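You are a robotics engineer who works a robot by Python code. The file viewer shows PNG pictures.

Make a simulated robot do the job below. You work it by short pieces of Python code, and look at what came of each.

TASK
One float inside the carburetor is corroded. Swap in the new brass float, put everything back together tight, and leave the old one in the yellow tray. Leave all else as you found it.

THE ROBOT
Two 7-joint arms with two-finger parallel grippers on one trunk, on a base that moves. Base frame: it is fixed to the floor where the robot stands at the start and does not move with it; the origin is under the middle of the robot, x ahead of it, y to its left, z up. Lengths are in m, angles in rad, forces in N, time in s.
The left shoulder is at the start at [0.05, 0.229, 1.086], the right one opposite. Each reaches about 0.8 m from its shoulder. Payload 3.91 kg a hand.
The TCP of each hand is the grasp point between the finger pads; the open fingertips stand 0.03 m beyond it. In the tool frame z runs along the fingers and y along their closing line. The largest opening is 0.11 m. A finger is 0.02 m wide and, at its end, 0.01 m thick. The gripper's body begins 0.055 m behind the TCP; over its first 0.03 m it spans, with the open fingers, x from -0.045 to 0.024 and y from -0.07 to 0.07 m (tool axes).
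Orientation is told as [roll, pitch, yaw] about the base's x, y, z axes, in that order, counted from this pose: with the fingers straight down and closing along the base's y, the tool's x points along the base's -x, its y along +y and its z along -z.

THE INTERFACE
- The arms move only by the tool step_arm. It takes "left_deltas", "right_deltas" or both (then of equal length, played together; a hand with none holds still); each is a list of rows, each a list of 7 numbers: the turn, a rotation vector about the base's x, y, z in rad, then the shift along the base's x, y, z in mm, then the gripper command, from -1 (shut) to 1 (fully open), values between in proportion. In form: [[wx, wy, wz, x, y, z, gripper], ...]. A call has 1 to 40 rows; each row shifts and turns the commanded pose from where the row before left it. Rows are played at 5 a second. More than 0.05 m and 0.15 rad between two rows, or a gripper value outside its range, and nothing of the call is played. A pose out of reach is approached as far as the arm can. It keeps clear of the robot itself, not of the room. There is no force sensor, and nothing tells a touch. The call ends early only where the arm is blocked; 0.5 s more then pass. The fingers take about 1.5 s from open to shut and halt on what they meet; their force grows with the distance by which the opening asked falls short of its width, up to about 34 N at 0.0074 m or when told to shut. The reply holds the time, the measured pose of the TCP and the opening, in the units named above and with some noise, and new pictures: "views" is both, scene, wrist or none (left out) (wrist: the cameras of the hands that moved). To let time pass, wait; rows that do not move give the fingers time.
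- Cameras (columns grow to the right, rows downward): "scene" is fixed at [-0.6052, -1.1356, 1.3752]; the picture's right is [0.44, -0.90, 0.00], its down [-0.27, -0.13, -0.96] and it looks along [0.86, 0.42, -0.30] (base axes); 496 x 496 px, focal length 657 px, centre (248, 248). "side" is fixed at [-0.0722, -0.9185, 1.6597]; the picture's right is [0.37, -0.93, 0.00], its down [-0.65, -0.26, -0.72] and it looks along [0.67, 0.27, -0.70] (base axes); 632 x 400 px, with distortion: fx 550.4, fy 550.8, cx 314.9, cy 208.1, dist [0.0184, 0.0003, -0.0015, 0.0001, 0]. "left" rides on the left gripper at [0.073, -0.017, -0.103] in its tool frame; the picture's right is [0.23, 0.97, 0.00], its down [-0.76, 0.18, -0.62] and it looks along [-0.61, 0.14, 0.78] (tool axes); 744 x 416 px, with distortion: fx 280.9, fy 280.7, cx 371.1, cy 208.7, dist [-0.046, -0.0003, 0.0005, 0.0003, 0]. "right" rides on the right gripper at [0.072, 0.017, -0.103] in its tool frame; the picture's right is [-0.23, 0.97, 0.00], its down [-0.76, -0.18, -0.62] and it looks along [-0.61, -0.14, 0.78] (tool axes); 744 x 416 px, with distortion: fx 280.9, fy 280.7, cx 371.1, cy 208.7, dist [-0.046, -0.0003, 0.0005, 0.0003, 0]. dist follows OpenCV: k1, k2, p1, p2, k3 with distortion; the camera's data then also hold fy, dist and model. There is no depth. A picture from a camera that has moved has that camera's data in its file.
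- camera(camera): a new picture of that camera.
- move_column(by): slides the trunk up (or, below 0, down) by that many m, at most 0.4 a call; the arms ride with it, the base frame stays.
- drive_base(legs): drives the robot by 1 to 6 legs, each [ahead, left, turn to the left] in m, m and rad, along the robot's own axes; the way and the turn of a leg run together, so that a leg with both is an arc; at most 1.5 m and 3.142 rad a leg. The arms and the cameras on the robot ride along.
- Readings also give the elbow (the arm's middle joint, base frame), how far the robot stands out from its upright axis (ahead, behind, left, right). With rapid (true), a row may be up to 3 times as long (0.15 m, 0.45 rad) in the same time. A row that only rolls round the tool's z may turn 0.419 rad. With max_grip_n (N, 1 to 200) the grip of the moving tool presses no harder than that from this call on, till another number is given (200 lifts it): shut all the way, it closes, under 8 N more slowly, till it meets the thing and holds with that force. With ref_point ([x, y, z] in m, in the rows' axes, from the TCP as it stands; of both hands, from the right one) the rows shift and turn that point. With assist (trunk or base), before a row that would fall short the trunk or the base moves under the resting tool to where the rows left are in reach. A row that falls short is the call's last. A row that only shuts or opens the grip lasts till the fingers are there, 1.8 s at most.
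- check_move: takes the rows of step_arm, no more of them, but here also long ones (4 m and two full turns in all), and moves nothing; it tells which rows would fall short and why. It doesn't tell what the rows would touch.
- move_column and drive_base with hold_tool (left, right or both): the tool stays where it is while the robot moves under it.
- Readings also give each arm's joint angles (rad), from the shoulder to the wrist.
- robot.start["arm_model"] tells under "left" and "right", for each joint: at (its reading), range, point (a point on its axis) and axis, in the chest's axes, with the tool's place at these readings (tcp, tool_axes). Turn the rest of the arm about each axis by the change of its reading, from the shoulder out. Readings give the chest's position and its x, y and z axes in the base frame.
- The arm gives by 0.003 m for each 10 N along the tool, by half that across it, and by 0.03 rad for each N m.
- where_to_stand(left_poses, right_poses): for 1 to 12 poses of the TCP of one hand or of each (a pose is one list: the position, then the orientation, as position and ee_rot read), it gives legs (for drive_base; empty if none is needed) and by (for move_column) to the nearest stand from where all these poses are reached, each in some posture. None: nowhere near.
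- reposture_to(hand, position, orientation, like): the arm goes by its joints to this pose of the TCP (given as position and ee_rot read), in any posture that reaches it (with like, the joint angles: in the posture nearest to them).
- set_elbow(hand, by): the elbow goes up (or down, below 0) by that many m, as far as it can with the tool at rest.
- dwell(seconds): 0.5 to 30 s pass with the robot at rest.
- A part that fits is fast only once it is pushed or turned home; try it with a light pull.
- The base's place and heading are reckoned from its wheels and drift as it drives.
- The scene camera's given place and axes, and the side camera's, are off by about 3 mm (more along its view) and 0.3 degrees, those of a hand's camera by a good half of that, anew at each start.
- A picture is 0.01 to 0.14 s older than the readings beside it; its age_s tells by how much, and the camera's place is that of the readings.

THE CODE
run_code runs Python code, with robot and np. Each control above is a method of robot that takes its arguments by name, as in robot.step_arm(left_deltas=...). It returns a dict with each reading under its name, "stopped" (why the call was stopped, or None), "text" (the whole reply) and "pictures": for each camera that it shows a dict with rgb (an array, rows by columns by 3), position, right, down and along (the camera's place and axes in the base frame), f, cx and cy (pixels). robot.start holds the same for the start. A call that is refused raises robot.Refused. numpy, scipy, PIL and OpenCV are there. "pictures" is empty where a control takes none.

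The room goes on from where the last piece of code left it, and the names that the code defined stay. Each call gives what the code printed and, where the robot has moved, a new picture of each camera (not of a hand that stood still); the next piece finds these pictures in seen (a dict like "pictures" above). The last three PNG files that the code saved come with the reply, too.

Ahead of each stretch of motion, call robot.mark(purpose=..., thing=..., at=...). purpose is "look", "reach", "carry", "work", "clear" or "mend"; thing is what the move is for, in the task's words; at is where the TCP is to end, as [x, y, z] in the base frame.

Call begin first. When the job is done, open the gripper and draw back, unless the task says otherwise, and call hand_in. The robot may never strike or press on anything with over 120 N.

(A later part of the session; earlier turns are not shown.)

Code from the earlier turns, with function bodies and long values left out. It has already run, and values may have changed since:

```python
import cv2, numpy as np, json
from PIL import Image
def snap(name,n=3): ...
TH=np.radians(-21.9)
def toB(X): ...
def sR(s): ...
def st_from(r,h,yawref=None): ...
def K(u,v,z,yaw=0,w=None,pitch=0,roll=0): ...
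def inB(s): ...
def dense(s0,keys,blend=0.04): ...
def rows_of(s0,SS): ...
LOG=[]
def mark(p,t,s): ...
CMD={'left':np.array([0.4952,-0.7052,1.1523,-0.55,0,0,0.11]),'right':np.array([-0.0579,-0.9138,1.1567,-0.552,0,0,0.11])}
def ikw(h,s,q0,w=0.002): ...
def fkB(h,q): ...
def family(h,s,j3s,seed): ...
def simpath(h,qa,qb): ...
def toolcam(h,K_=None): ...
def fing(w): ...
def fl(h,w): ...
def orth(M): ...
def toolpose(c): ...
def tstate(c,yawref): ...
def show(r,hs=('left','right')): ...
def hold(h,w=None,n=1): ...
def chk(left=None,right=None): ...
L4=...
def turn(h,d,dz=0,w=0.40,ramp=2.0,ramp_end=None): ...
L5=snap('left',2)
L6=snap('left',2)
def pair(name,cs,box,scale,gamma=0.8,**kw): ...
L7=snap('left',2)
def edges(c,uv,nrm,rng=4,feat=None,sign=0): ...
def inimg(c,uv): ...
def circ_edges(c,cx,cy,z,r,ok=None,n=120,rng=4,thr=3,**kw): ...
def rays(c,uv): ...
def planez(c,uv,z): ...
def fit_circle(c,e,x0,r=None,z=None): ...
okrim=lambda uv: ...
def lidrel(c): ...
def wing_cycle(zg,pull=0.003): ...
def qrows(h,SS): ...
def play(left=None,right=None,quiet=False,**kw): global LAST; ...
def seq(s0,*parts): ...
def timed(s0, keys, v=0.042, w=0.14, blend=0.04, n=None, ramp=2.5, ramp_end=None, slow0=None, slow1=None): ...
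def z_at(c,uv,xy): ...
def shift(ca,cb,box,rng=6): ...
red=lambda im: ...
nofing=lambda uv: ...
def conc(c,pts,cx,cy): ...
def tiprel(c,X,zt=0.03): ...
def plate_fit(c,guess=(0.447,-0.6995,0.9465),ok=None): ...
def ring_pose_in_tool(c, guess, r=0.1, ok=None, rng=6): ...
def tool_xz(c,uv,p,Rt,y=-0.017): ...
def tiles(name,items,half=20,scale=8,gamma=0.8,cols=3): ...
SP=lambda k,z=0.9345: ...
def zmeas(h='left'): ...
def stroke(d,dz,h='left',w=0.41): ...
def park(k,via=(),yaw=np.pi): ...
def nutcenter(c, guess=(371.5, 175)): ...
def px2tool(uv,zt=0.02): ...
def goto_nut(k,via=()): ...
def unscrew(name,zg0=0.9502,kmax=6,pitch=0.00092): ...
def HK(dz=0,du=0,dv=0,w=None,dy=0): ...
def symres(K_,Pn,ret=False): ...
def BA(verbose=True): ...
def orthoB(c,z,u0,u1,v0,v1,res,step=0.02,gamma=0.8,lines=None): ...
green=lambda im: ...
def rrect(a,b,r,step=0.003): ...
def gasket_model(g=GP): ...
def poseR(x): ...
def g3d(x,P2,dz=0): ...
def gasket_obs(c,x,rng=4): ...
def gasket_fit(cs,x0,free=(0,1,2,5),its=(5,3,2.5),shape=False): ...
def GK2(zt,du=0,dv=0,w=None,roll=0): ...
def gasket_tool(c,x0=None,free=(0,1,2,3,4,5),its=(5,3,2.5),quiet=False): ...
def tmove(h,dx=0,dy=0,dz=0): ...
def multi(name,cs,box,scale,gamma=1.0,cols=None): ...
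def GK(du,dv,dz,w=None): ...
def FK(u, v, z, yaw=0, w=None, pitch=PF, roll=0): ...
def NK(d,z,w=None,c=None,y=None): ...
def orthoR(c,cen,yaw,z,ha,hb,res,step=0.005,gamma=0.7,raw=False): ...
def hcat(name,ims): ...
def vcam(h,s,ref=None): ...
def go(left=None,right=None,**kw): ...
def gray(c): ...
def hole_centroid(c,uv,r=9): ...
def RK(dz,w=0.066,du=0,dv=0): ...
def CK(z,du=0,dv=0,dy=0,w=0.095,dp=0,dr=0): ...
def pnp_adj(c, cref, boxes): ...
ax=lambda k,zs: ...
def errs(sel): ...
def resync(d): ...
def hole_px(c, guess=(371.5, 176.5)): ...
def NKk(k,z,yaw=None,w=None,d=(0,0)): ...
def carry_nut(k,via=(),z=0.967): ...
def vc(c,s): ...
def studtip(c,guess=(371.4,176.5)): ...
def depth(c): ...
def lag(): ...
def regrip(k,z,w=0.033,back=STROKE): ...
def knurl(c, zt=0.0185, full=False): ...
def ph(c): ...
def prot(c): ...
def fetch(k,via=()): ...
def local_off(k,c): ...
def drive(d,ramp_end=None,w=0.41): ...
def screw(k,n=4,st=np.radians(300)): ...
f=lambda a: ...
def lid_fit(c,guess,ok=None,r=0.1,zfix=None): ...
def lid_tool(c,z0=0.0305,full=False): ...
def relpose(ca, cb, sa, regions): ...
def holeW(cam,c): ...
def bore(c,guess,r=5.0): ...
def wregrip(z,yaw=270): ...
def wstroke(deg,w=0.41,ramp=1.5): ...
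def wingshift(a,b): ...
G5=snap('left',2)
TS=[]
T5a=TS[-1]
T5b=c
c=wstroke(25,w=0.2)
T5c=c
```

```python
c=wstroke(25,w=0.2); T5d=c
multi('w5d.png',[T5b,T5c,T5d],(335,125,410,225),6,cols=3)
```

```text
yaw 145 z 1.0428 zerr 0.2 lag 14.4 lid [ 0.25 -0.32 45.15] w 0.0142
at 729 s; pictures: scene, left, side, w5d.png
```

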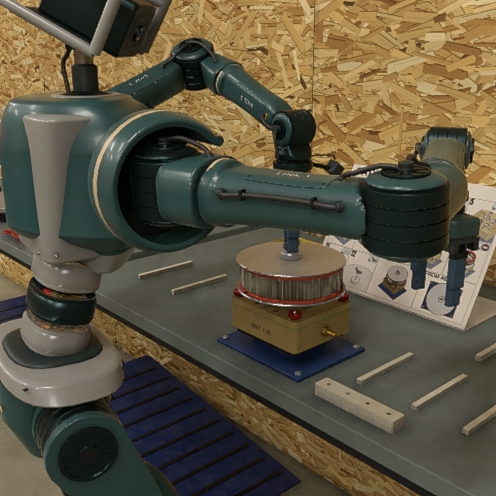

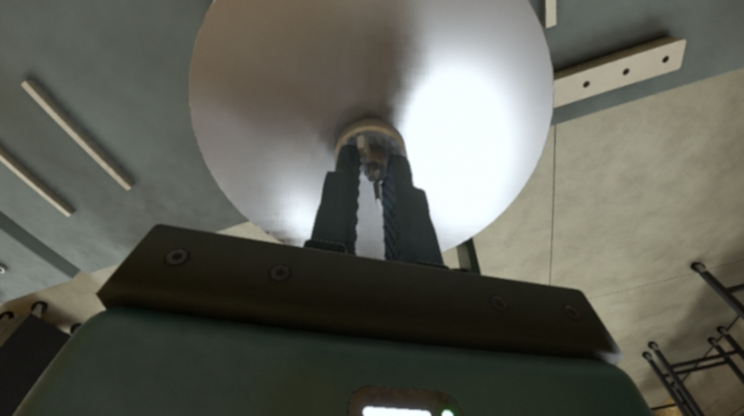

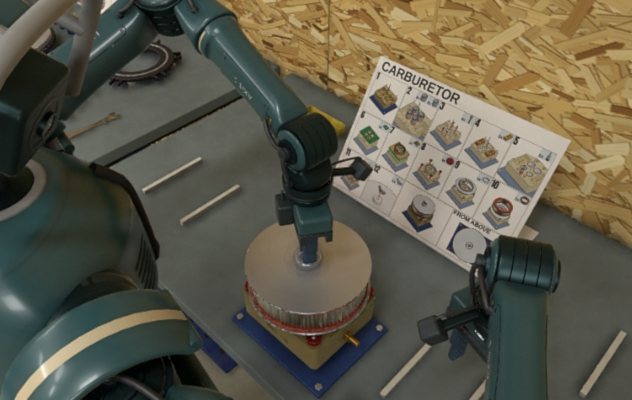

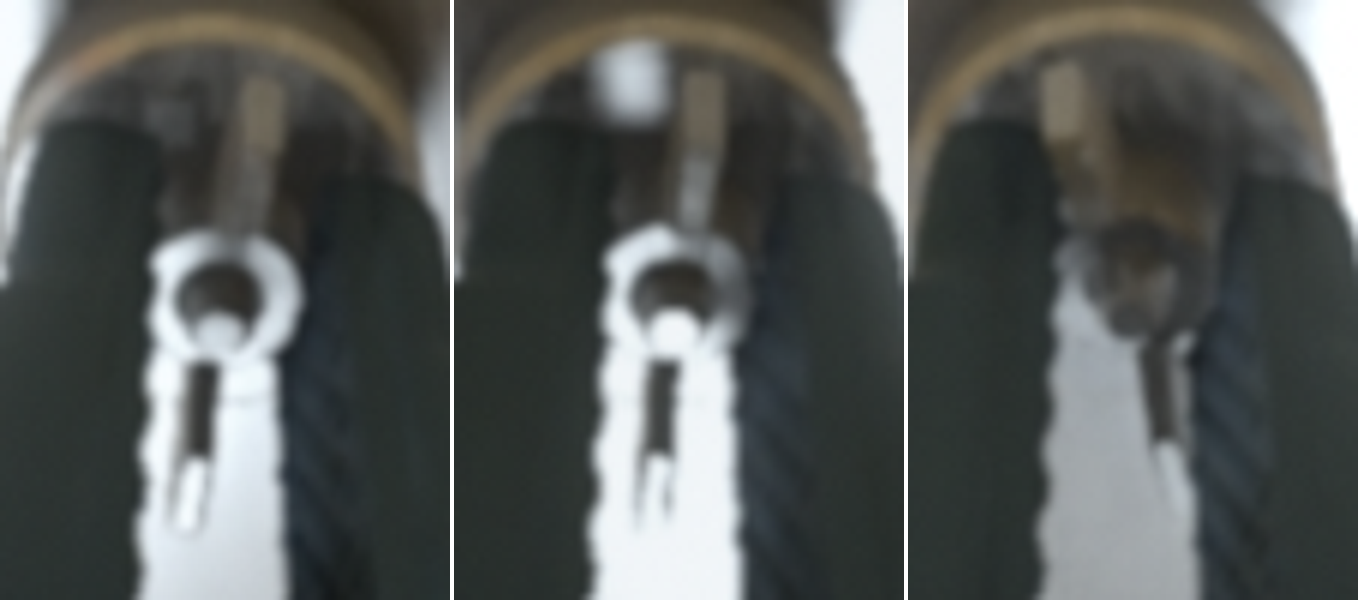

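```python
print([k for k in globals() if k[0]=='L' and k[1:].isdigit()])
for k in ('L5','L6','L7','L8'):
    if k in globals(): print(k, np.degrees(tstate(globals()[k],0)[3]-TH).round(1), toB(tstate(globals()[k],0)[:3]).round(4))
multi('w6.png',[L5,L6,L7,T5d],(335,125,410,225),5,cols=4,gamma=0.8)
for t,d in LOG[2:9]:
    print(round(t,1),np.degrees(inB(d['left'][0])[3]).round(),((d['left'][1]-d['left'][0])[3]*1000).round(1),((d['left'][2]-d['left'][0])[3]*1000).round(1) if d['left'][2] is not None else None, d['left'][1][6])
```

```text
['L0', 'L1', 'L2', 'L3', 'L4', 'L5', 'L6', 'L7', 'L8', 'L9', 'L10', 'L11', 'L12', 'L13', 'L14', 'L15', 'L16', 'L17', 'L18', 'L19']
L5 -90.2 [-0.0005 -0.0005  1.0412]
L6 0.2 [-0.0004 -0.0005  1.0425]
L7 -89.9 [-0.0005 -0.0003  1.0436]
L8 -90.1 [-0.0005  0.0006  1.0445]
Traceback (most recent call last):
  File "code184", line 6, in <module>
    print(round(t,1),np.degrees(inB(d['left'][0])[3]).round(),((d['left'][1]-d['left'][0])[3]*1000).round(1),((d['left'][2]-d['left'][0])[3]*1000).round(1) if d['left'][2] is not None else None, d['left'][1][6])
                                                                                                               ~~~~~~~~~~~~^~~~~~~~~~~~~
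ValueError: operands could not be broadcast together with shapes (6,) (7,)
at 729 s; pictures: w6.png
```

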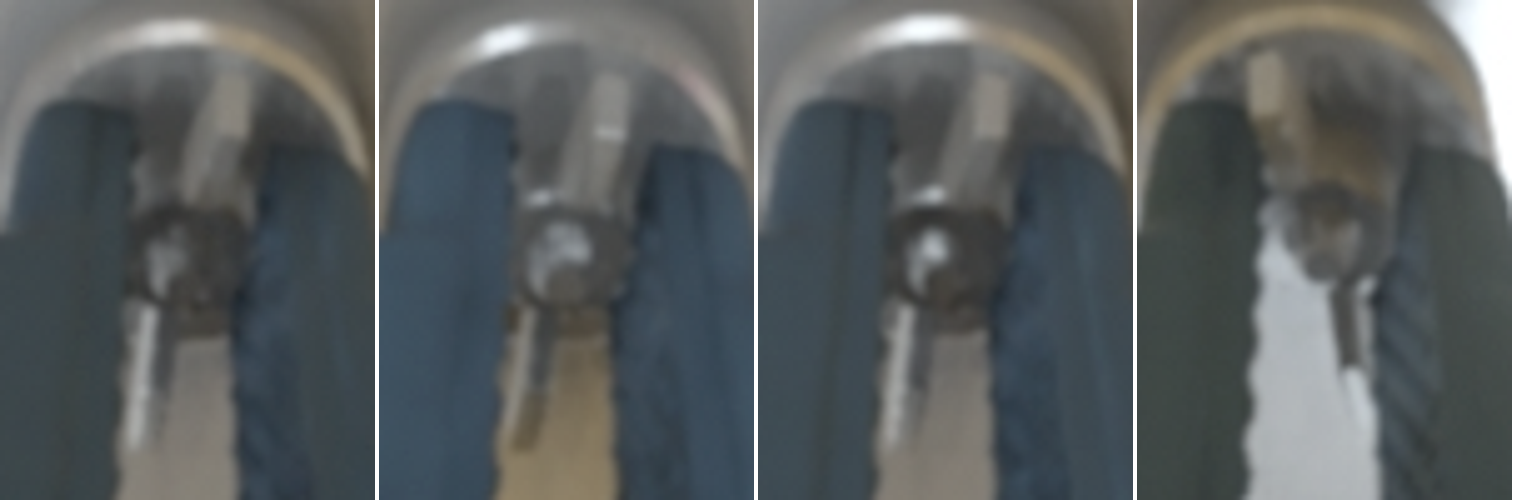

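```python
end=K(-0.01,0.30,1.10,np.radians(135),0.07)
mark('clear','wing nut',end)
r=go(left=hold('left',0.040))
F1=snap('left',4)
multi('w7.png',[T5d,F1,L4],(320,110,425,230),4.5,cols=3,gamma=0.8)
print(lid_tool(F1,0.045), lag())
```

```text
t729.8 left cmdB [-0.0008 -0.0003  1.0428  2.5307  0.      0.    ] w 0.0397 | read err mm [-0.4  1.  -0.3] mrad [3. 4. 5.] | cam err [-0.4  1.9  0.8] [5. 7. 7.]
     q [2.014, 0.077, -1.93, 1.728, -1.147, 1.211, 1.052] elb [0.01 0.28 1.33]
(array([ 0.38, -1.11, 45.14]), 49, np.float64(0.05)) 4.2
at 730 s; pictures: scene, left, side, w7.png
```

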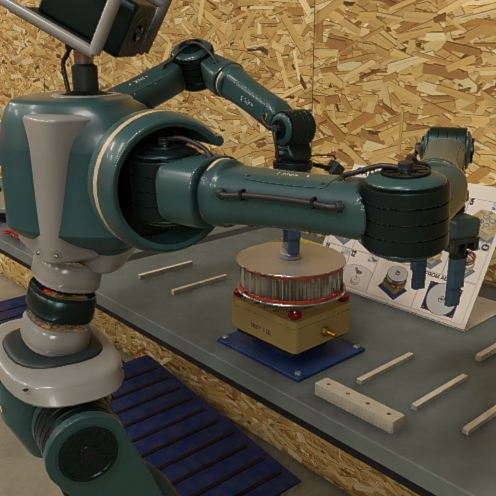

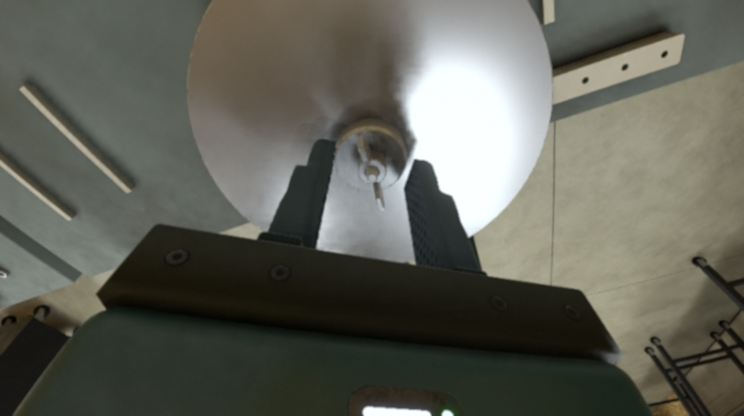

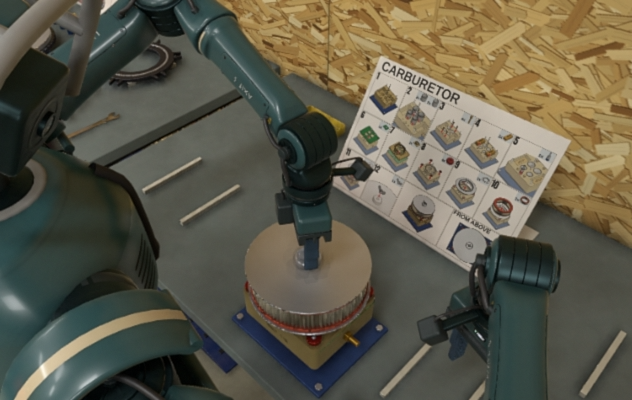

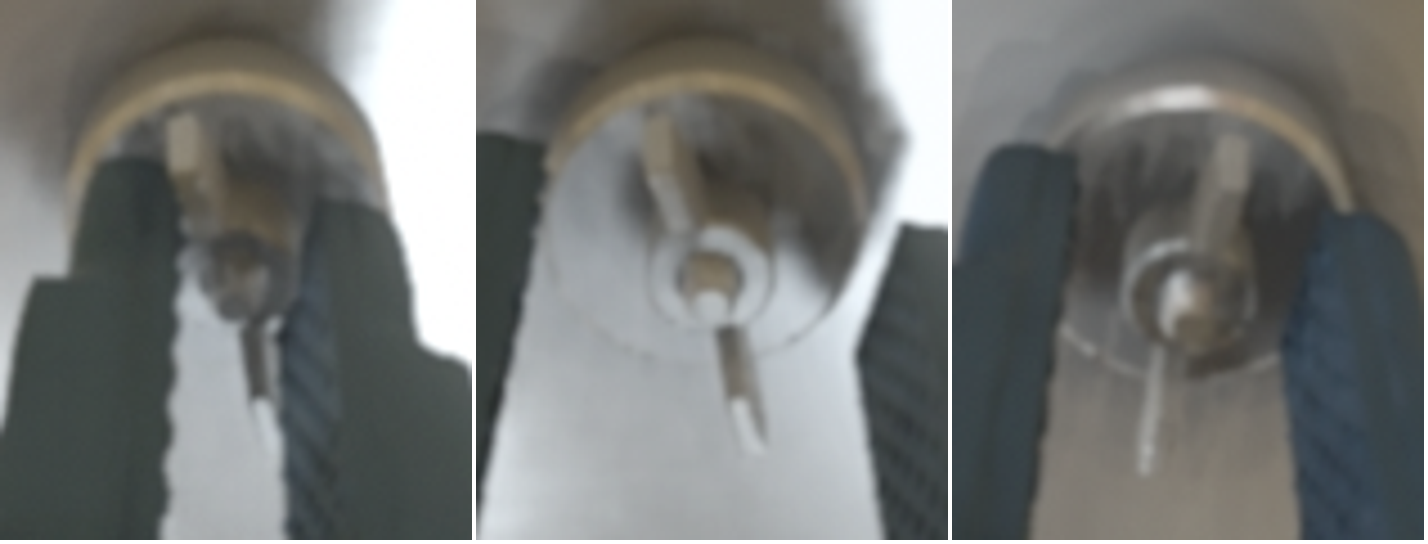

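```python
prev=None
for t,d in LOG:
    if 'left' in d and t>380 and t<600:
        c,m,cm=d['left']; b=inB(c)
        if 0.04<abs(b[0])<0.09 and 0.04<abs(b[1])<0.09 and b[2]<1.0:
            lg=(m[3]-c[3])*1000 if cm is None else 500*((m[3]-c[3])+(cm[3]-c[3]))
            print(round(t,1),b[:3].round(4),round(np.degrees(b[3])),'wc',round(c[6],3),'w',round(m[6],4),'lag',round(lg,1))
```

```text
449.1 [0.0617 0.0708 0.967 ] 260 wc 0.0 w 0.0236 lag 2.2
450.7 [0.0617 0.0708 0.9565] 260 wc 0.0 w 0.0236 lag 2.7
451.7 [0.0617 0.0708 0.9527] 260 wc 0.0 w 0.0236 lag 1.8
455.3 [0.0617 0.0708 0.9517] -70 wc 0.0 w 0.0236 lag 2.7
455.8 [0.0617 0.0708 0.9517] -70 wc 0.033 w 0.0326 lag -1.0
459.4 [0.0617 0.0708 0.9523] 260 wc 0.033 w 0.0326 lag 6.7
460.0 [0.0617 0.0708 0.9523] 260 wc 0.0 w 0.0237 lag 6.6
463.6 [0.0617 0.0708 0.9514] -70 wc 0.0 w 0.0237 lag -1.5
464.1 [0.0617 0.0708 0.9514] -70 wc 0.033 w 0.033 lag -2.0
467.8 [0.0617 0.0708 0.9514] 260 wc 0.033 w 0.033 lag 7.1
468.3 [0.0617 0.0708 0.9514] 260 wc 0.0 w 0.0238 lag 7.6
471.9 [0.0617 0.0708 0.9505] -70 wc 0.0 w 0.0237 lag 3.9
472.4 [0.0617 0.0708 0.9505] -70 wc 0.033 w 0.0323 lag 2.5
475.2 [0.0617 0.0708 0.9505] 170 wc 0.033 w 0.0323 lag 5.9
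475.7 [0.0617 0.0708 0.9505] 170 wc 0.0 w 0.0235 lag 7.6
477.1 [0.0617 0.0708 0.9504] 130 wc 0.0 w 0.0235 lag 0.1
478.4 [0.0617 0.0708 0.9503] 90 wc 0.0 w 0.0235 lag 2.6
479.6 [0.0617 0.0708 0.9502] 50 wc 0.0 w 0.0235 lag 8.7
480.9 [0.0617 0.0708 0.9501] 10 wc 0.0 w 0.0235 lag 10.1
482.4 [0.0617 0.0708 0.9499] -30 wc 0.0 w 0.0234 lag 5.7
483.6 [0.0617 0.0708 0.9498] -70 wc 0.0 w 0.0234 lag 17.8
484.7 [0.0617 0.0708 0.9498] -81 wc 0.0 w 0.0234 lag 15.7
485.2 [0.0617 0.0708 0.9498] -81 wc 0.033 w 0.0332 lag 4.2
494.6 [-0.0633 -0.0728  0.967 ] 237 wc 0.0 w 0.0235 lag 4.3
496.2 [-0.0633 -0.0728  0.9527] 237 wc 0.0 w 0.0235 lag 3.0
499.6 [-0.0633 -0.0728  0.9519] -63 wc 0.0 w 0.0235 lag 0.4
500.2 [-0.0633 -0.0728  0.9519] -63 wc 0.033 w 0.0331 lag 1.4
503.5 [-0.0633 -0.0728  0.9524] 237 wc 0.033 w 0.0331 lag 4.5
504.3 [-0.0633 -0.0728  0.9524] 237 wc 0.0 w 0.0233 lag 4.8
507.7 [-0.0633 -0.0728  0.9515] -63 wc 0.0 w 0.0233 lag -3.3
508.2 [-0.0633 -0.0728  0.9515] -63 wc 0.033 w 0.0335 lag 2.2
511.6 [-0.0633 -0.0728  0.9515] 237 wc 0.033 w 0.0335 lag 3.5
512.1 [-0.0633 -0.0728  0.9515] 237 wc 0.0 w 0.0233 lag 4.5
515.5 [-0.0633 -0.0728  0.9507] -63 wc 0.0 w 0.0232 lag -3.0
516.1 [-0.0633 -0.0728  0.9507] -63 wc 0.033 w 0.0332 lag 0.7
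519.5 [-0.0633 -0.0728  0.9507] 237 wc 0.033 w 0.0332 lag 4.2
520.0 [-0.0633 -0.0728  0.9507] 237 wc 0.0 w 0.0234 lag 5.5
523.5 [-0.0633 -0.0728  0.9499] -63 wc 0.0 w 0.0235 lag 14.7
524.3 [-0.0633 -0.0728  0.9499] -63 wc 0.033 w 0.0335 lag -1.5
533.0 [-0.0628  0.0712  0.967 ] 232 wc 0.0 w 0.0233 lag -1.0
534.6 [-0.0628  0.0712  0.9527] 232 wc 0.0 w 0.0233 lag -1.4
537.9 [-0.0628  0.0712  0.9519] -68 wc 0.0 w 0.0233 lag -1.2
538.6 [-0.0628  0.0712  0.9519] -68 wc 0.033 w 0.0334 lag 2.0
542.0 [-0.0628  0.0712  0.9524] 232 wc 0.033 w 0.0334 lag 0.5
542.5 [-0.0628  0.0712  0.9524] 232 wc 0.0 w 0.0233 lag 2.2
545.9 [-0.0628  0.0712  0.9515] -68 wc 0.0 w 0.0233 lag -4.7
546.5 [-0.0628  0.0712  0.9515] -68 wc 0.033 w 0.0334 lag 0.0
549.9 [-0.0628  0.0712  0.9515] 232 wc 0.033 w 0.0334 lag 5.8
550.7 [-0.0628  0.0712  0.9515] 232 wc 0.0 w 0.0232 lag 4.7
554.1 [-0.0628  0.0712  0.9507] -68 wc 0.0 w 0.0231 lag 0.1
554.6 [-0.0628  0.0712  0.9507] -68 wc 0.033 w 0.0331 lag -2.0
558.1 [-0.0628  0.0712  0.9507] 232 wc 0.033 w 0.0331 lag 2.5
558.6 [-0.0628  0.0712  0.9507] 232 wc 0.0 w 0.0236 lag 2.9
562.2 [-0.0628  0.0712  0.9499] -68 wc 0.0 w 0.0236 lag 8.0
563.2 [-0.0628  0.0712  0.9498] -96 wc 0.0 w 0.0237 lag 6.1
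563.8 [-0.0628  0.0712  0.9498] -96 wc 0.033 w 0.0329 lag -1.0
573.9 [ 0.0612 -0.0731  0.967 ] 261 wc 0.0 w 0.0238 lag -1.8
575.5 [ 0.0612 -0.0735  0.9527] 261 wc 0.0 w 0.0238 lag -1.6
578.9 [ 0.0612 -0.0735  0.9519] -44 wc 0.0 w 0.0238 lag 2.2
579.4 [ 0.0612 -0.0735  0.9519] -44 wc 0.033 w 0.0325 lag -0.6
582.8 [ 0.0612 -0.0735  0.9524] 261 wc 0.033 w 0.0325 lag 4.3
583.3 [ 0.0612 -0.0735  0.9524] 261 wc 0.0 w 0.0234 lag 6.9
586.7 [ 0.0612 -0.0735  0.9515] -44 wc 0.0 w 0.0233 lag -0.1
587.3 [ 0.0612 -0.0735  0.9515] -44 wc 0.033 w 0.0331 lag -1.9
590.7 [ 0.0612 -0.0735  0.9515] 261 wc 0.033 w 0.0331 lag 2.2
591.5 [ 0.0612 -0.0735  0.9515] 261 wc 0.0 w 0.0234 lag 1.3
594.9 [ 0.0612 -0.0735  0.9507] -44 wc 0.0 w 0.0233 lag -2.2
595.6 [ 0.0612 -0.0735  0.9507] -44 wc 0.033 w 0.0333 lag -1.7
599.0 [ 0.0612 -0.0735  0.9507] 261 wc 0.033 w 0.0333 lag 3.1
599.5 [ 0.0612 -0.0735  0.9507] 261 wc 0.0 w 0.0235 lag 4.5
at 730 s; pictures: none, as the robot has not moved
```

```python
keys=[K(-0.0008,-0.0003,1.085,np.radians(145),0.05),K(0.005,0.10,1.11,np.radians(142),0.07),K(0.0,0.30,1.11,np.radians(135),0.07)]
p=timed(CMD['left'],keys,v=0.038,w=0.14,slow0=(0.015,0.010))
print(len(p)); print(np.array([inB(s) for s in p]).round(3)[:, [0,1,2,3,6]])
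mark('clear','wing nut',keys[-1])
r=go(left=p)
FS=snap('side',4); FC=snap('scene',4); FL=snap('left',3); FR=snap('right',3)
Image.fromarray(FS['rgb']).resize((1264,800),Image.BICUBIC).save('fs.png')
multi('fc.png',[FC],(200,215,380,395),5,gamma=0.8)
```

```text
13
[[-0.001 -0.     1.048  2.531  0.041]
 [-0.001 -0.     1.057  2.531  0.043]
 [-0.001  0.001  1.071  2.53   0.047]
 [ 0.     0.019  1.088  2.52   0.054]
 [ 0.002  0.053  1.098  2.503  0.061]
 [ 0.004  0.089  1.106  2.484  0.067]
 [ 0.004  0.125  1.11   2.463  0.07 ]
 [ 0.003  0.161  1.11   2.441  0.07 ]
 [ 0.003  0.198  1.11   2.419  0.07 ]
 [ 0.002  0.234  1.11   2.396  0.07 ]
 [ 0.001  0.271  1.11   2.374  0.07 ]
 [ 0.     0.293  1.11   2.361  0.07 ]
 [ 0.     0.3    1.11   2.356  0.07 ]]
t732.9 left cmdB [0.     0.3    1.11   2.3562 0.     0.    ] w 0.0701 | read err mm [ 0.6 -0.2 -0.9] mrad [-1.  1.  6.] | cam err [-0.1 -1.  -0.1] [-0.  1.  6.]
     q [2.292, 1.143, -2.0, 2.281, -1.197, 1.569, 0.457] elb [-0.12  0.58  1.29]
at 733 s; pictures: scene, left, side, fs.png, fc.png
```

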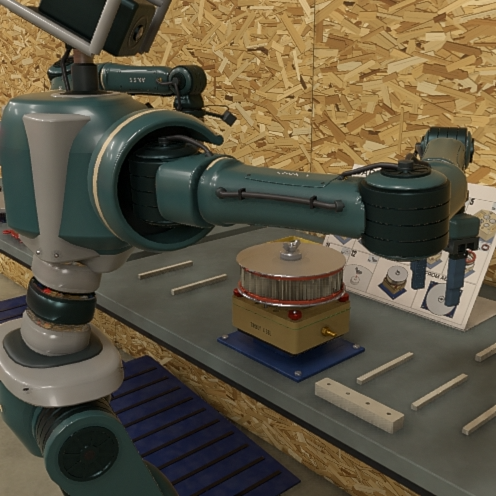

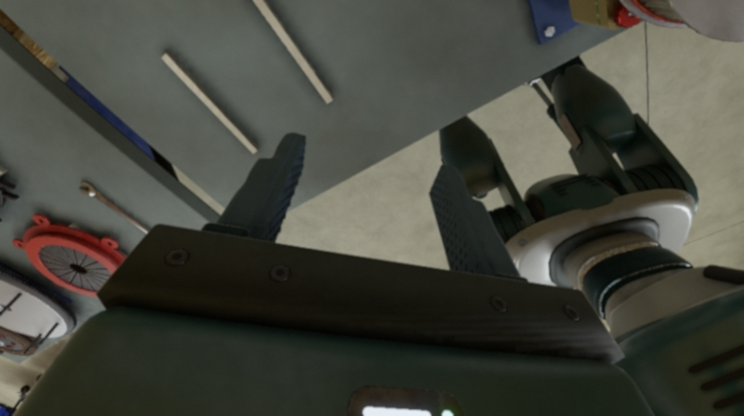

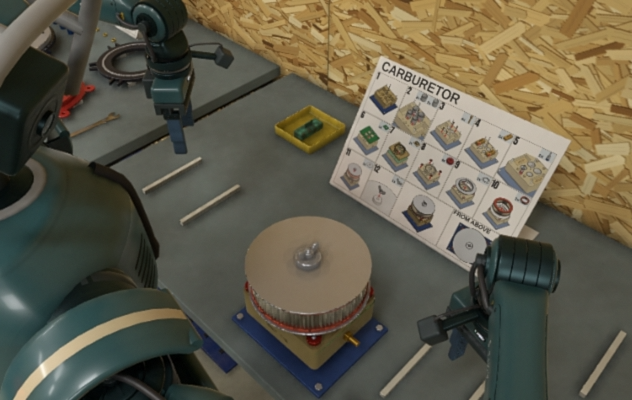

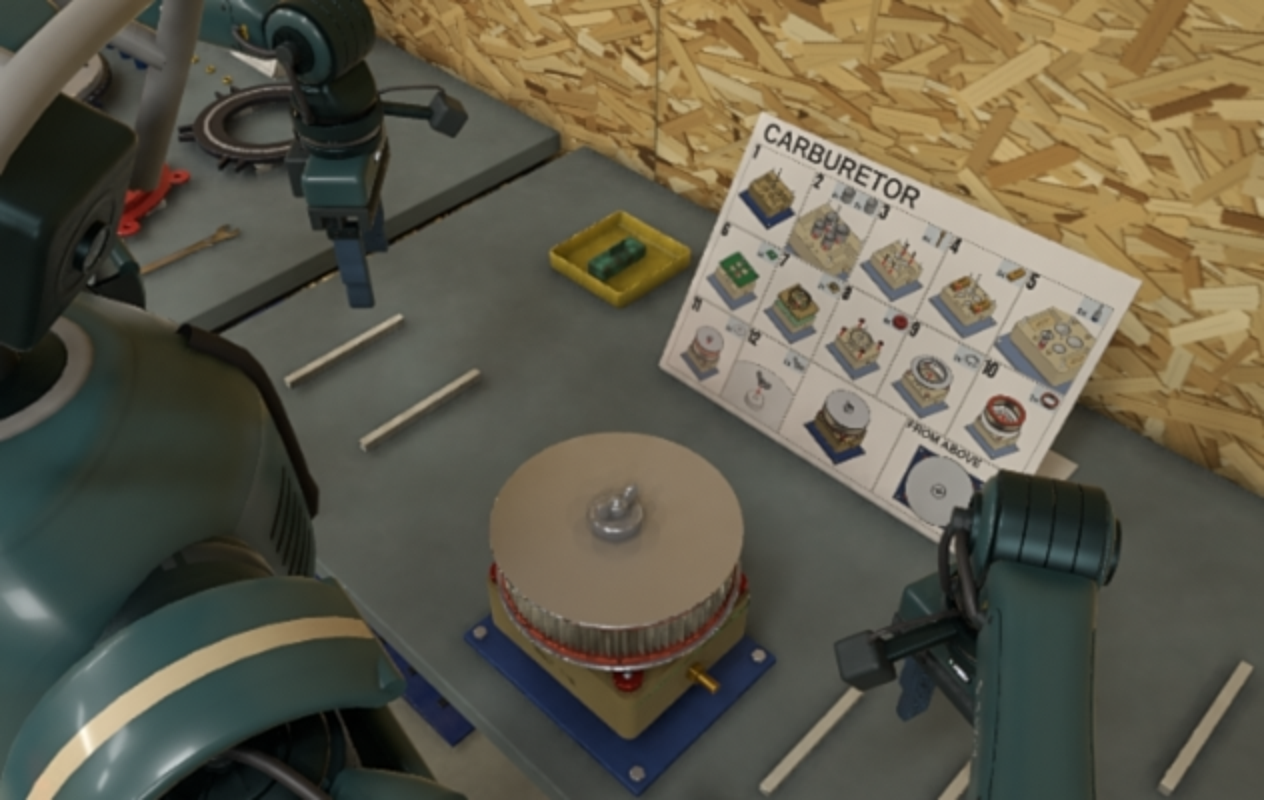

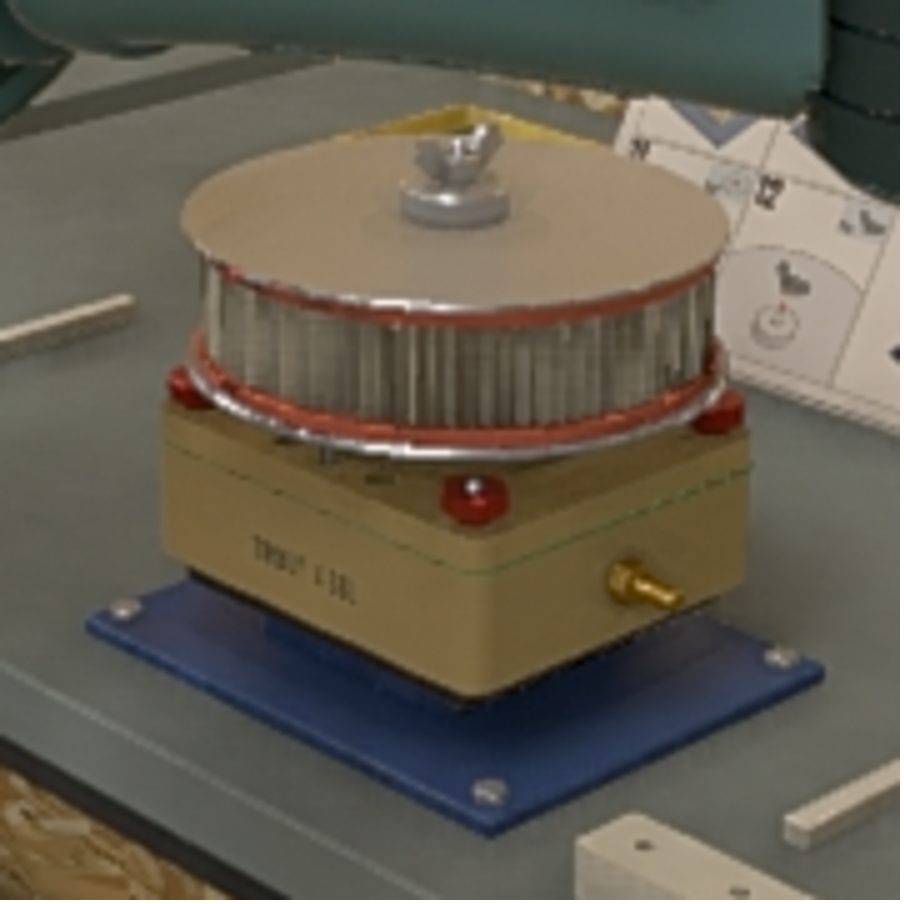

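```python
st=robot.start['pictures']
multi('e1.png',[st['side'],FS],(0,0,632,400),1.4,cols=1,gamma=0.85)
multi('e2.png',[st['scene'],FC],(100,200,496,496),2.2,cols=2,gamma=0.85)
multi('e3.png',[st['scene'],FC],(220,225,365,350),5.5,cols=2,gamma=0.8)
```

```text
at 733 s; pictures: e1.png, e2.png, e3.png
```

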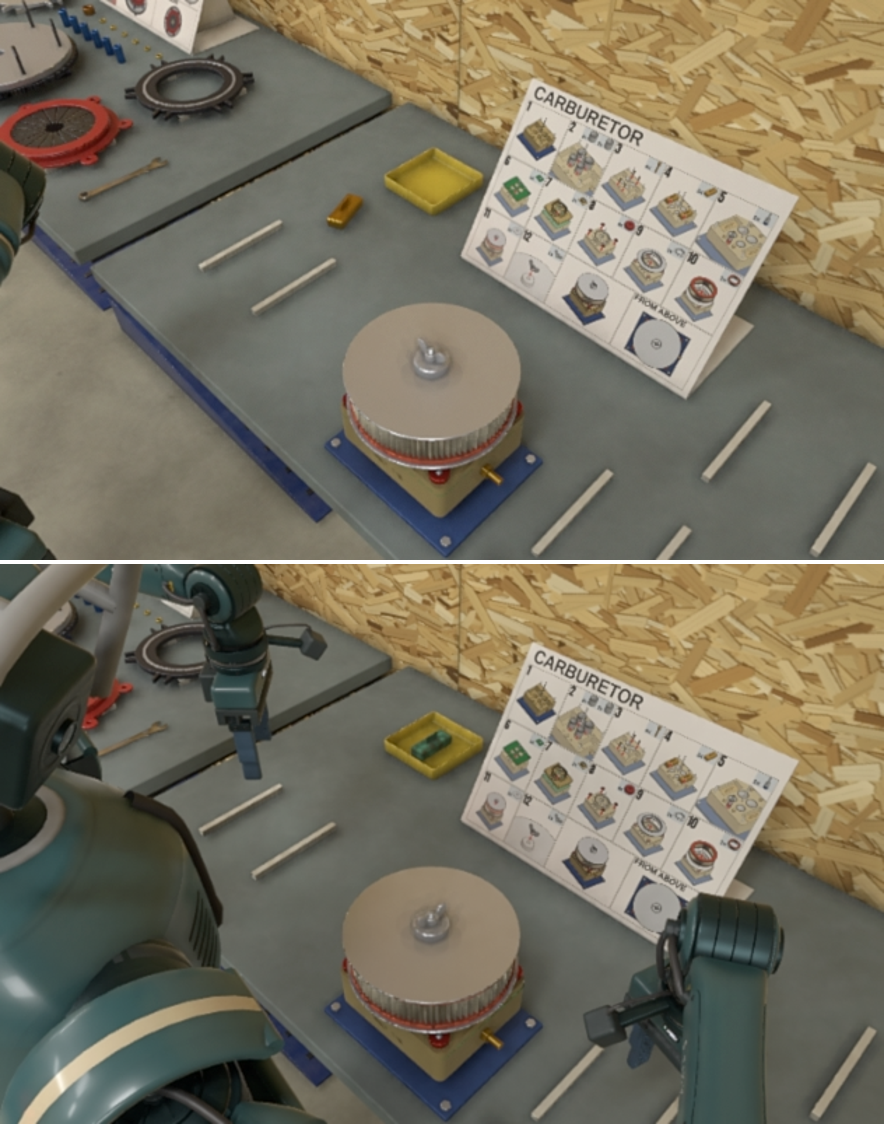

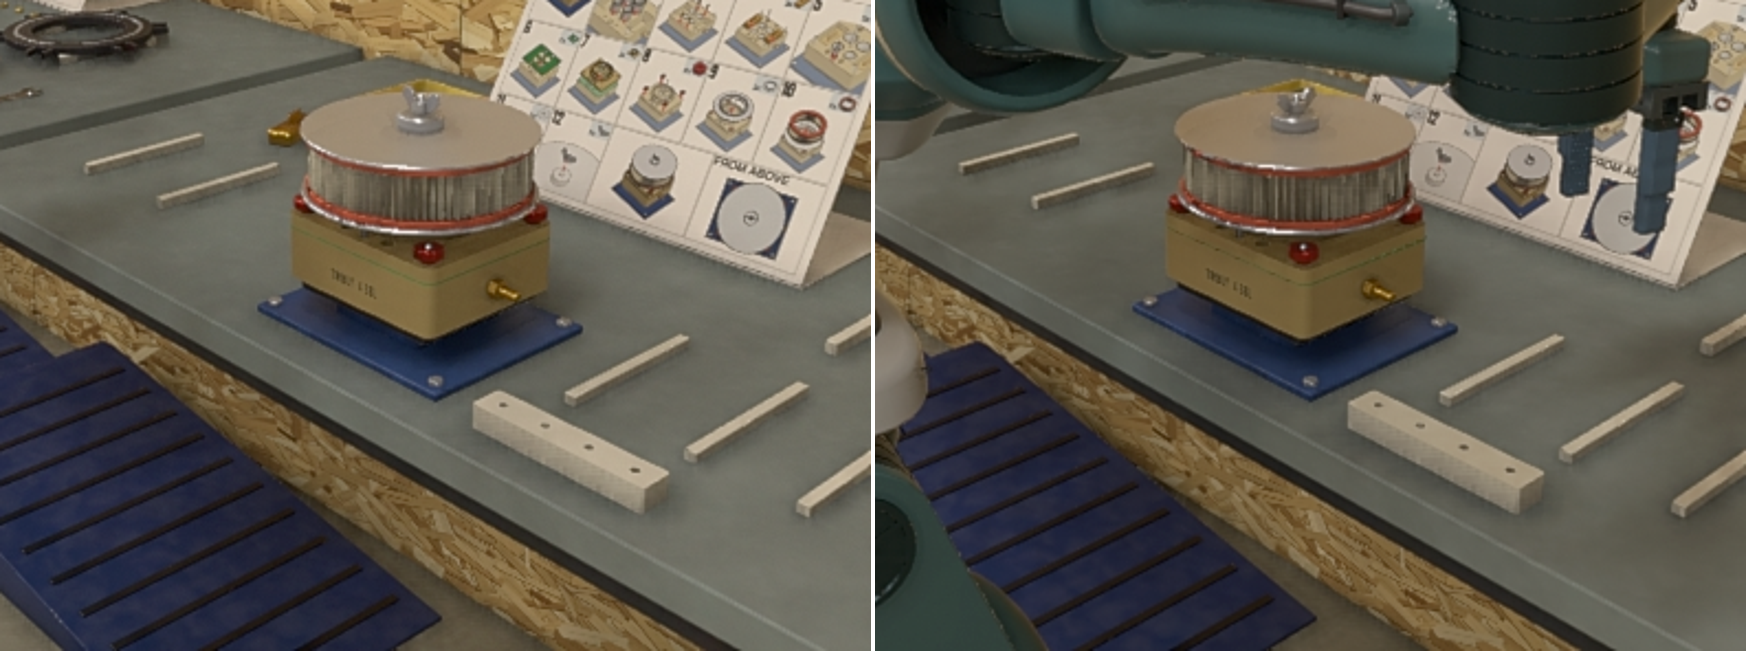

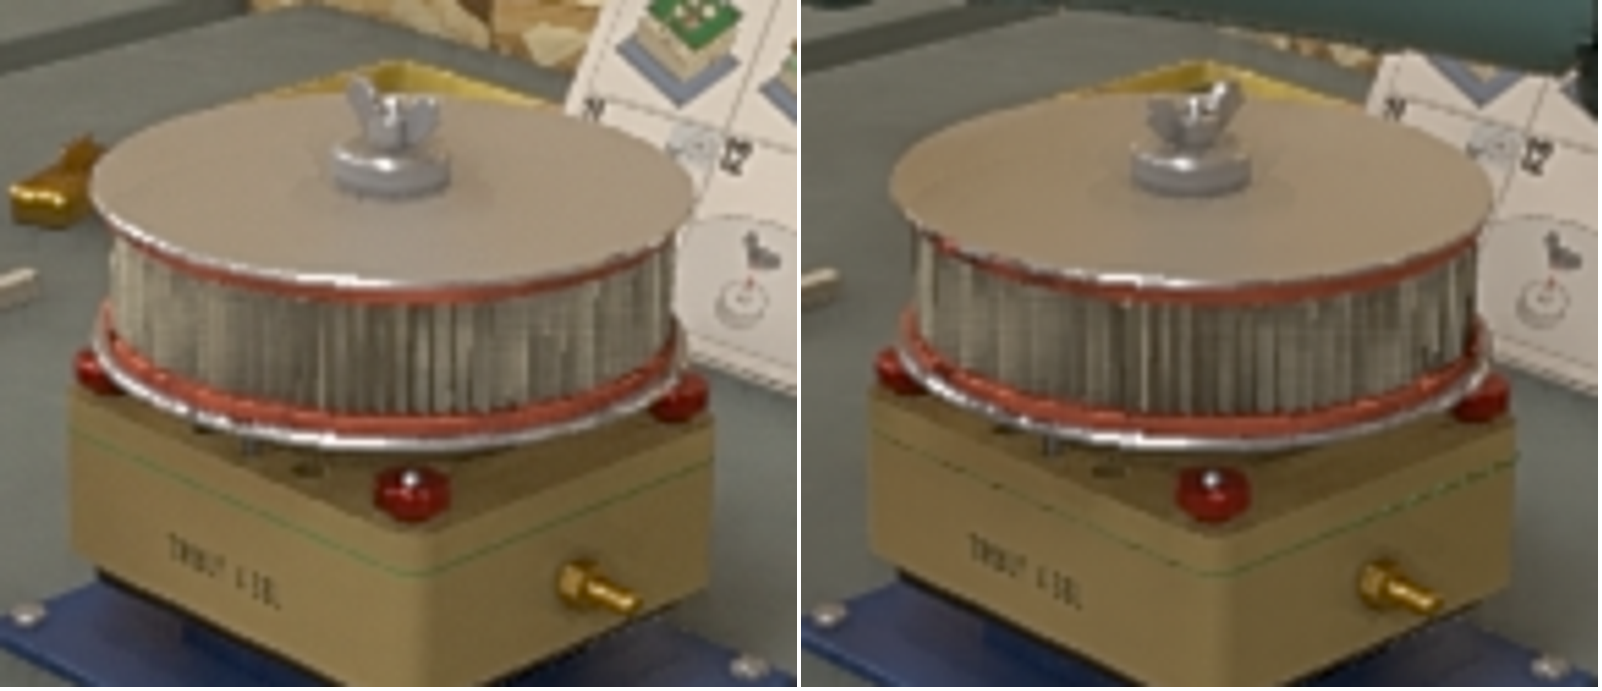

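Request:
hand_in()

```text
Handed in.
```

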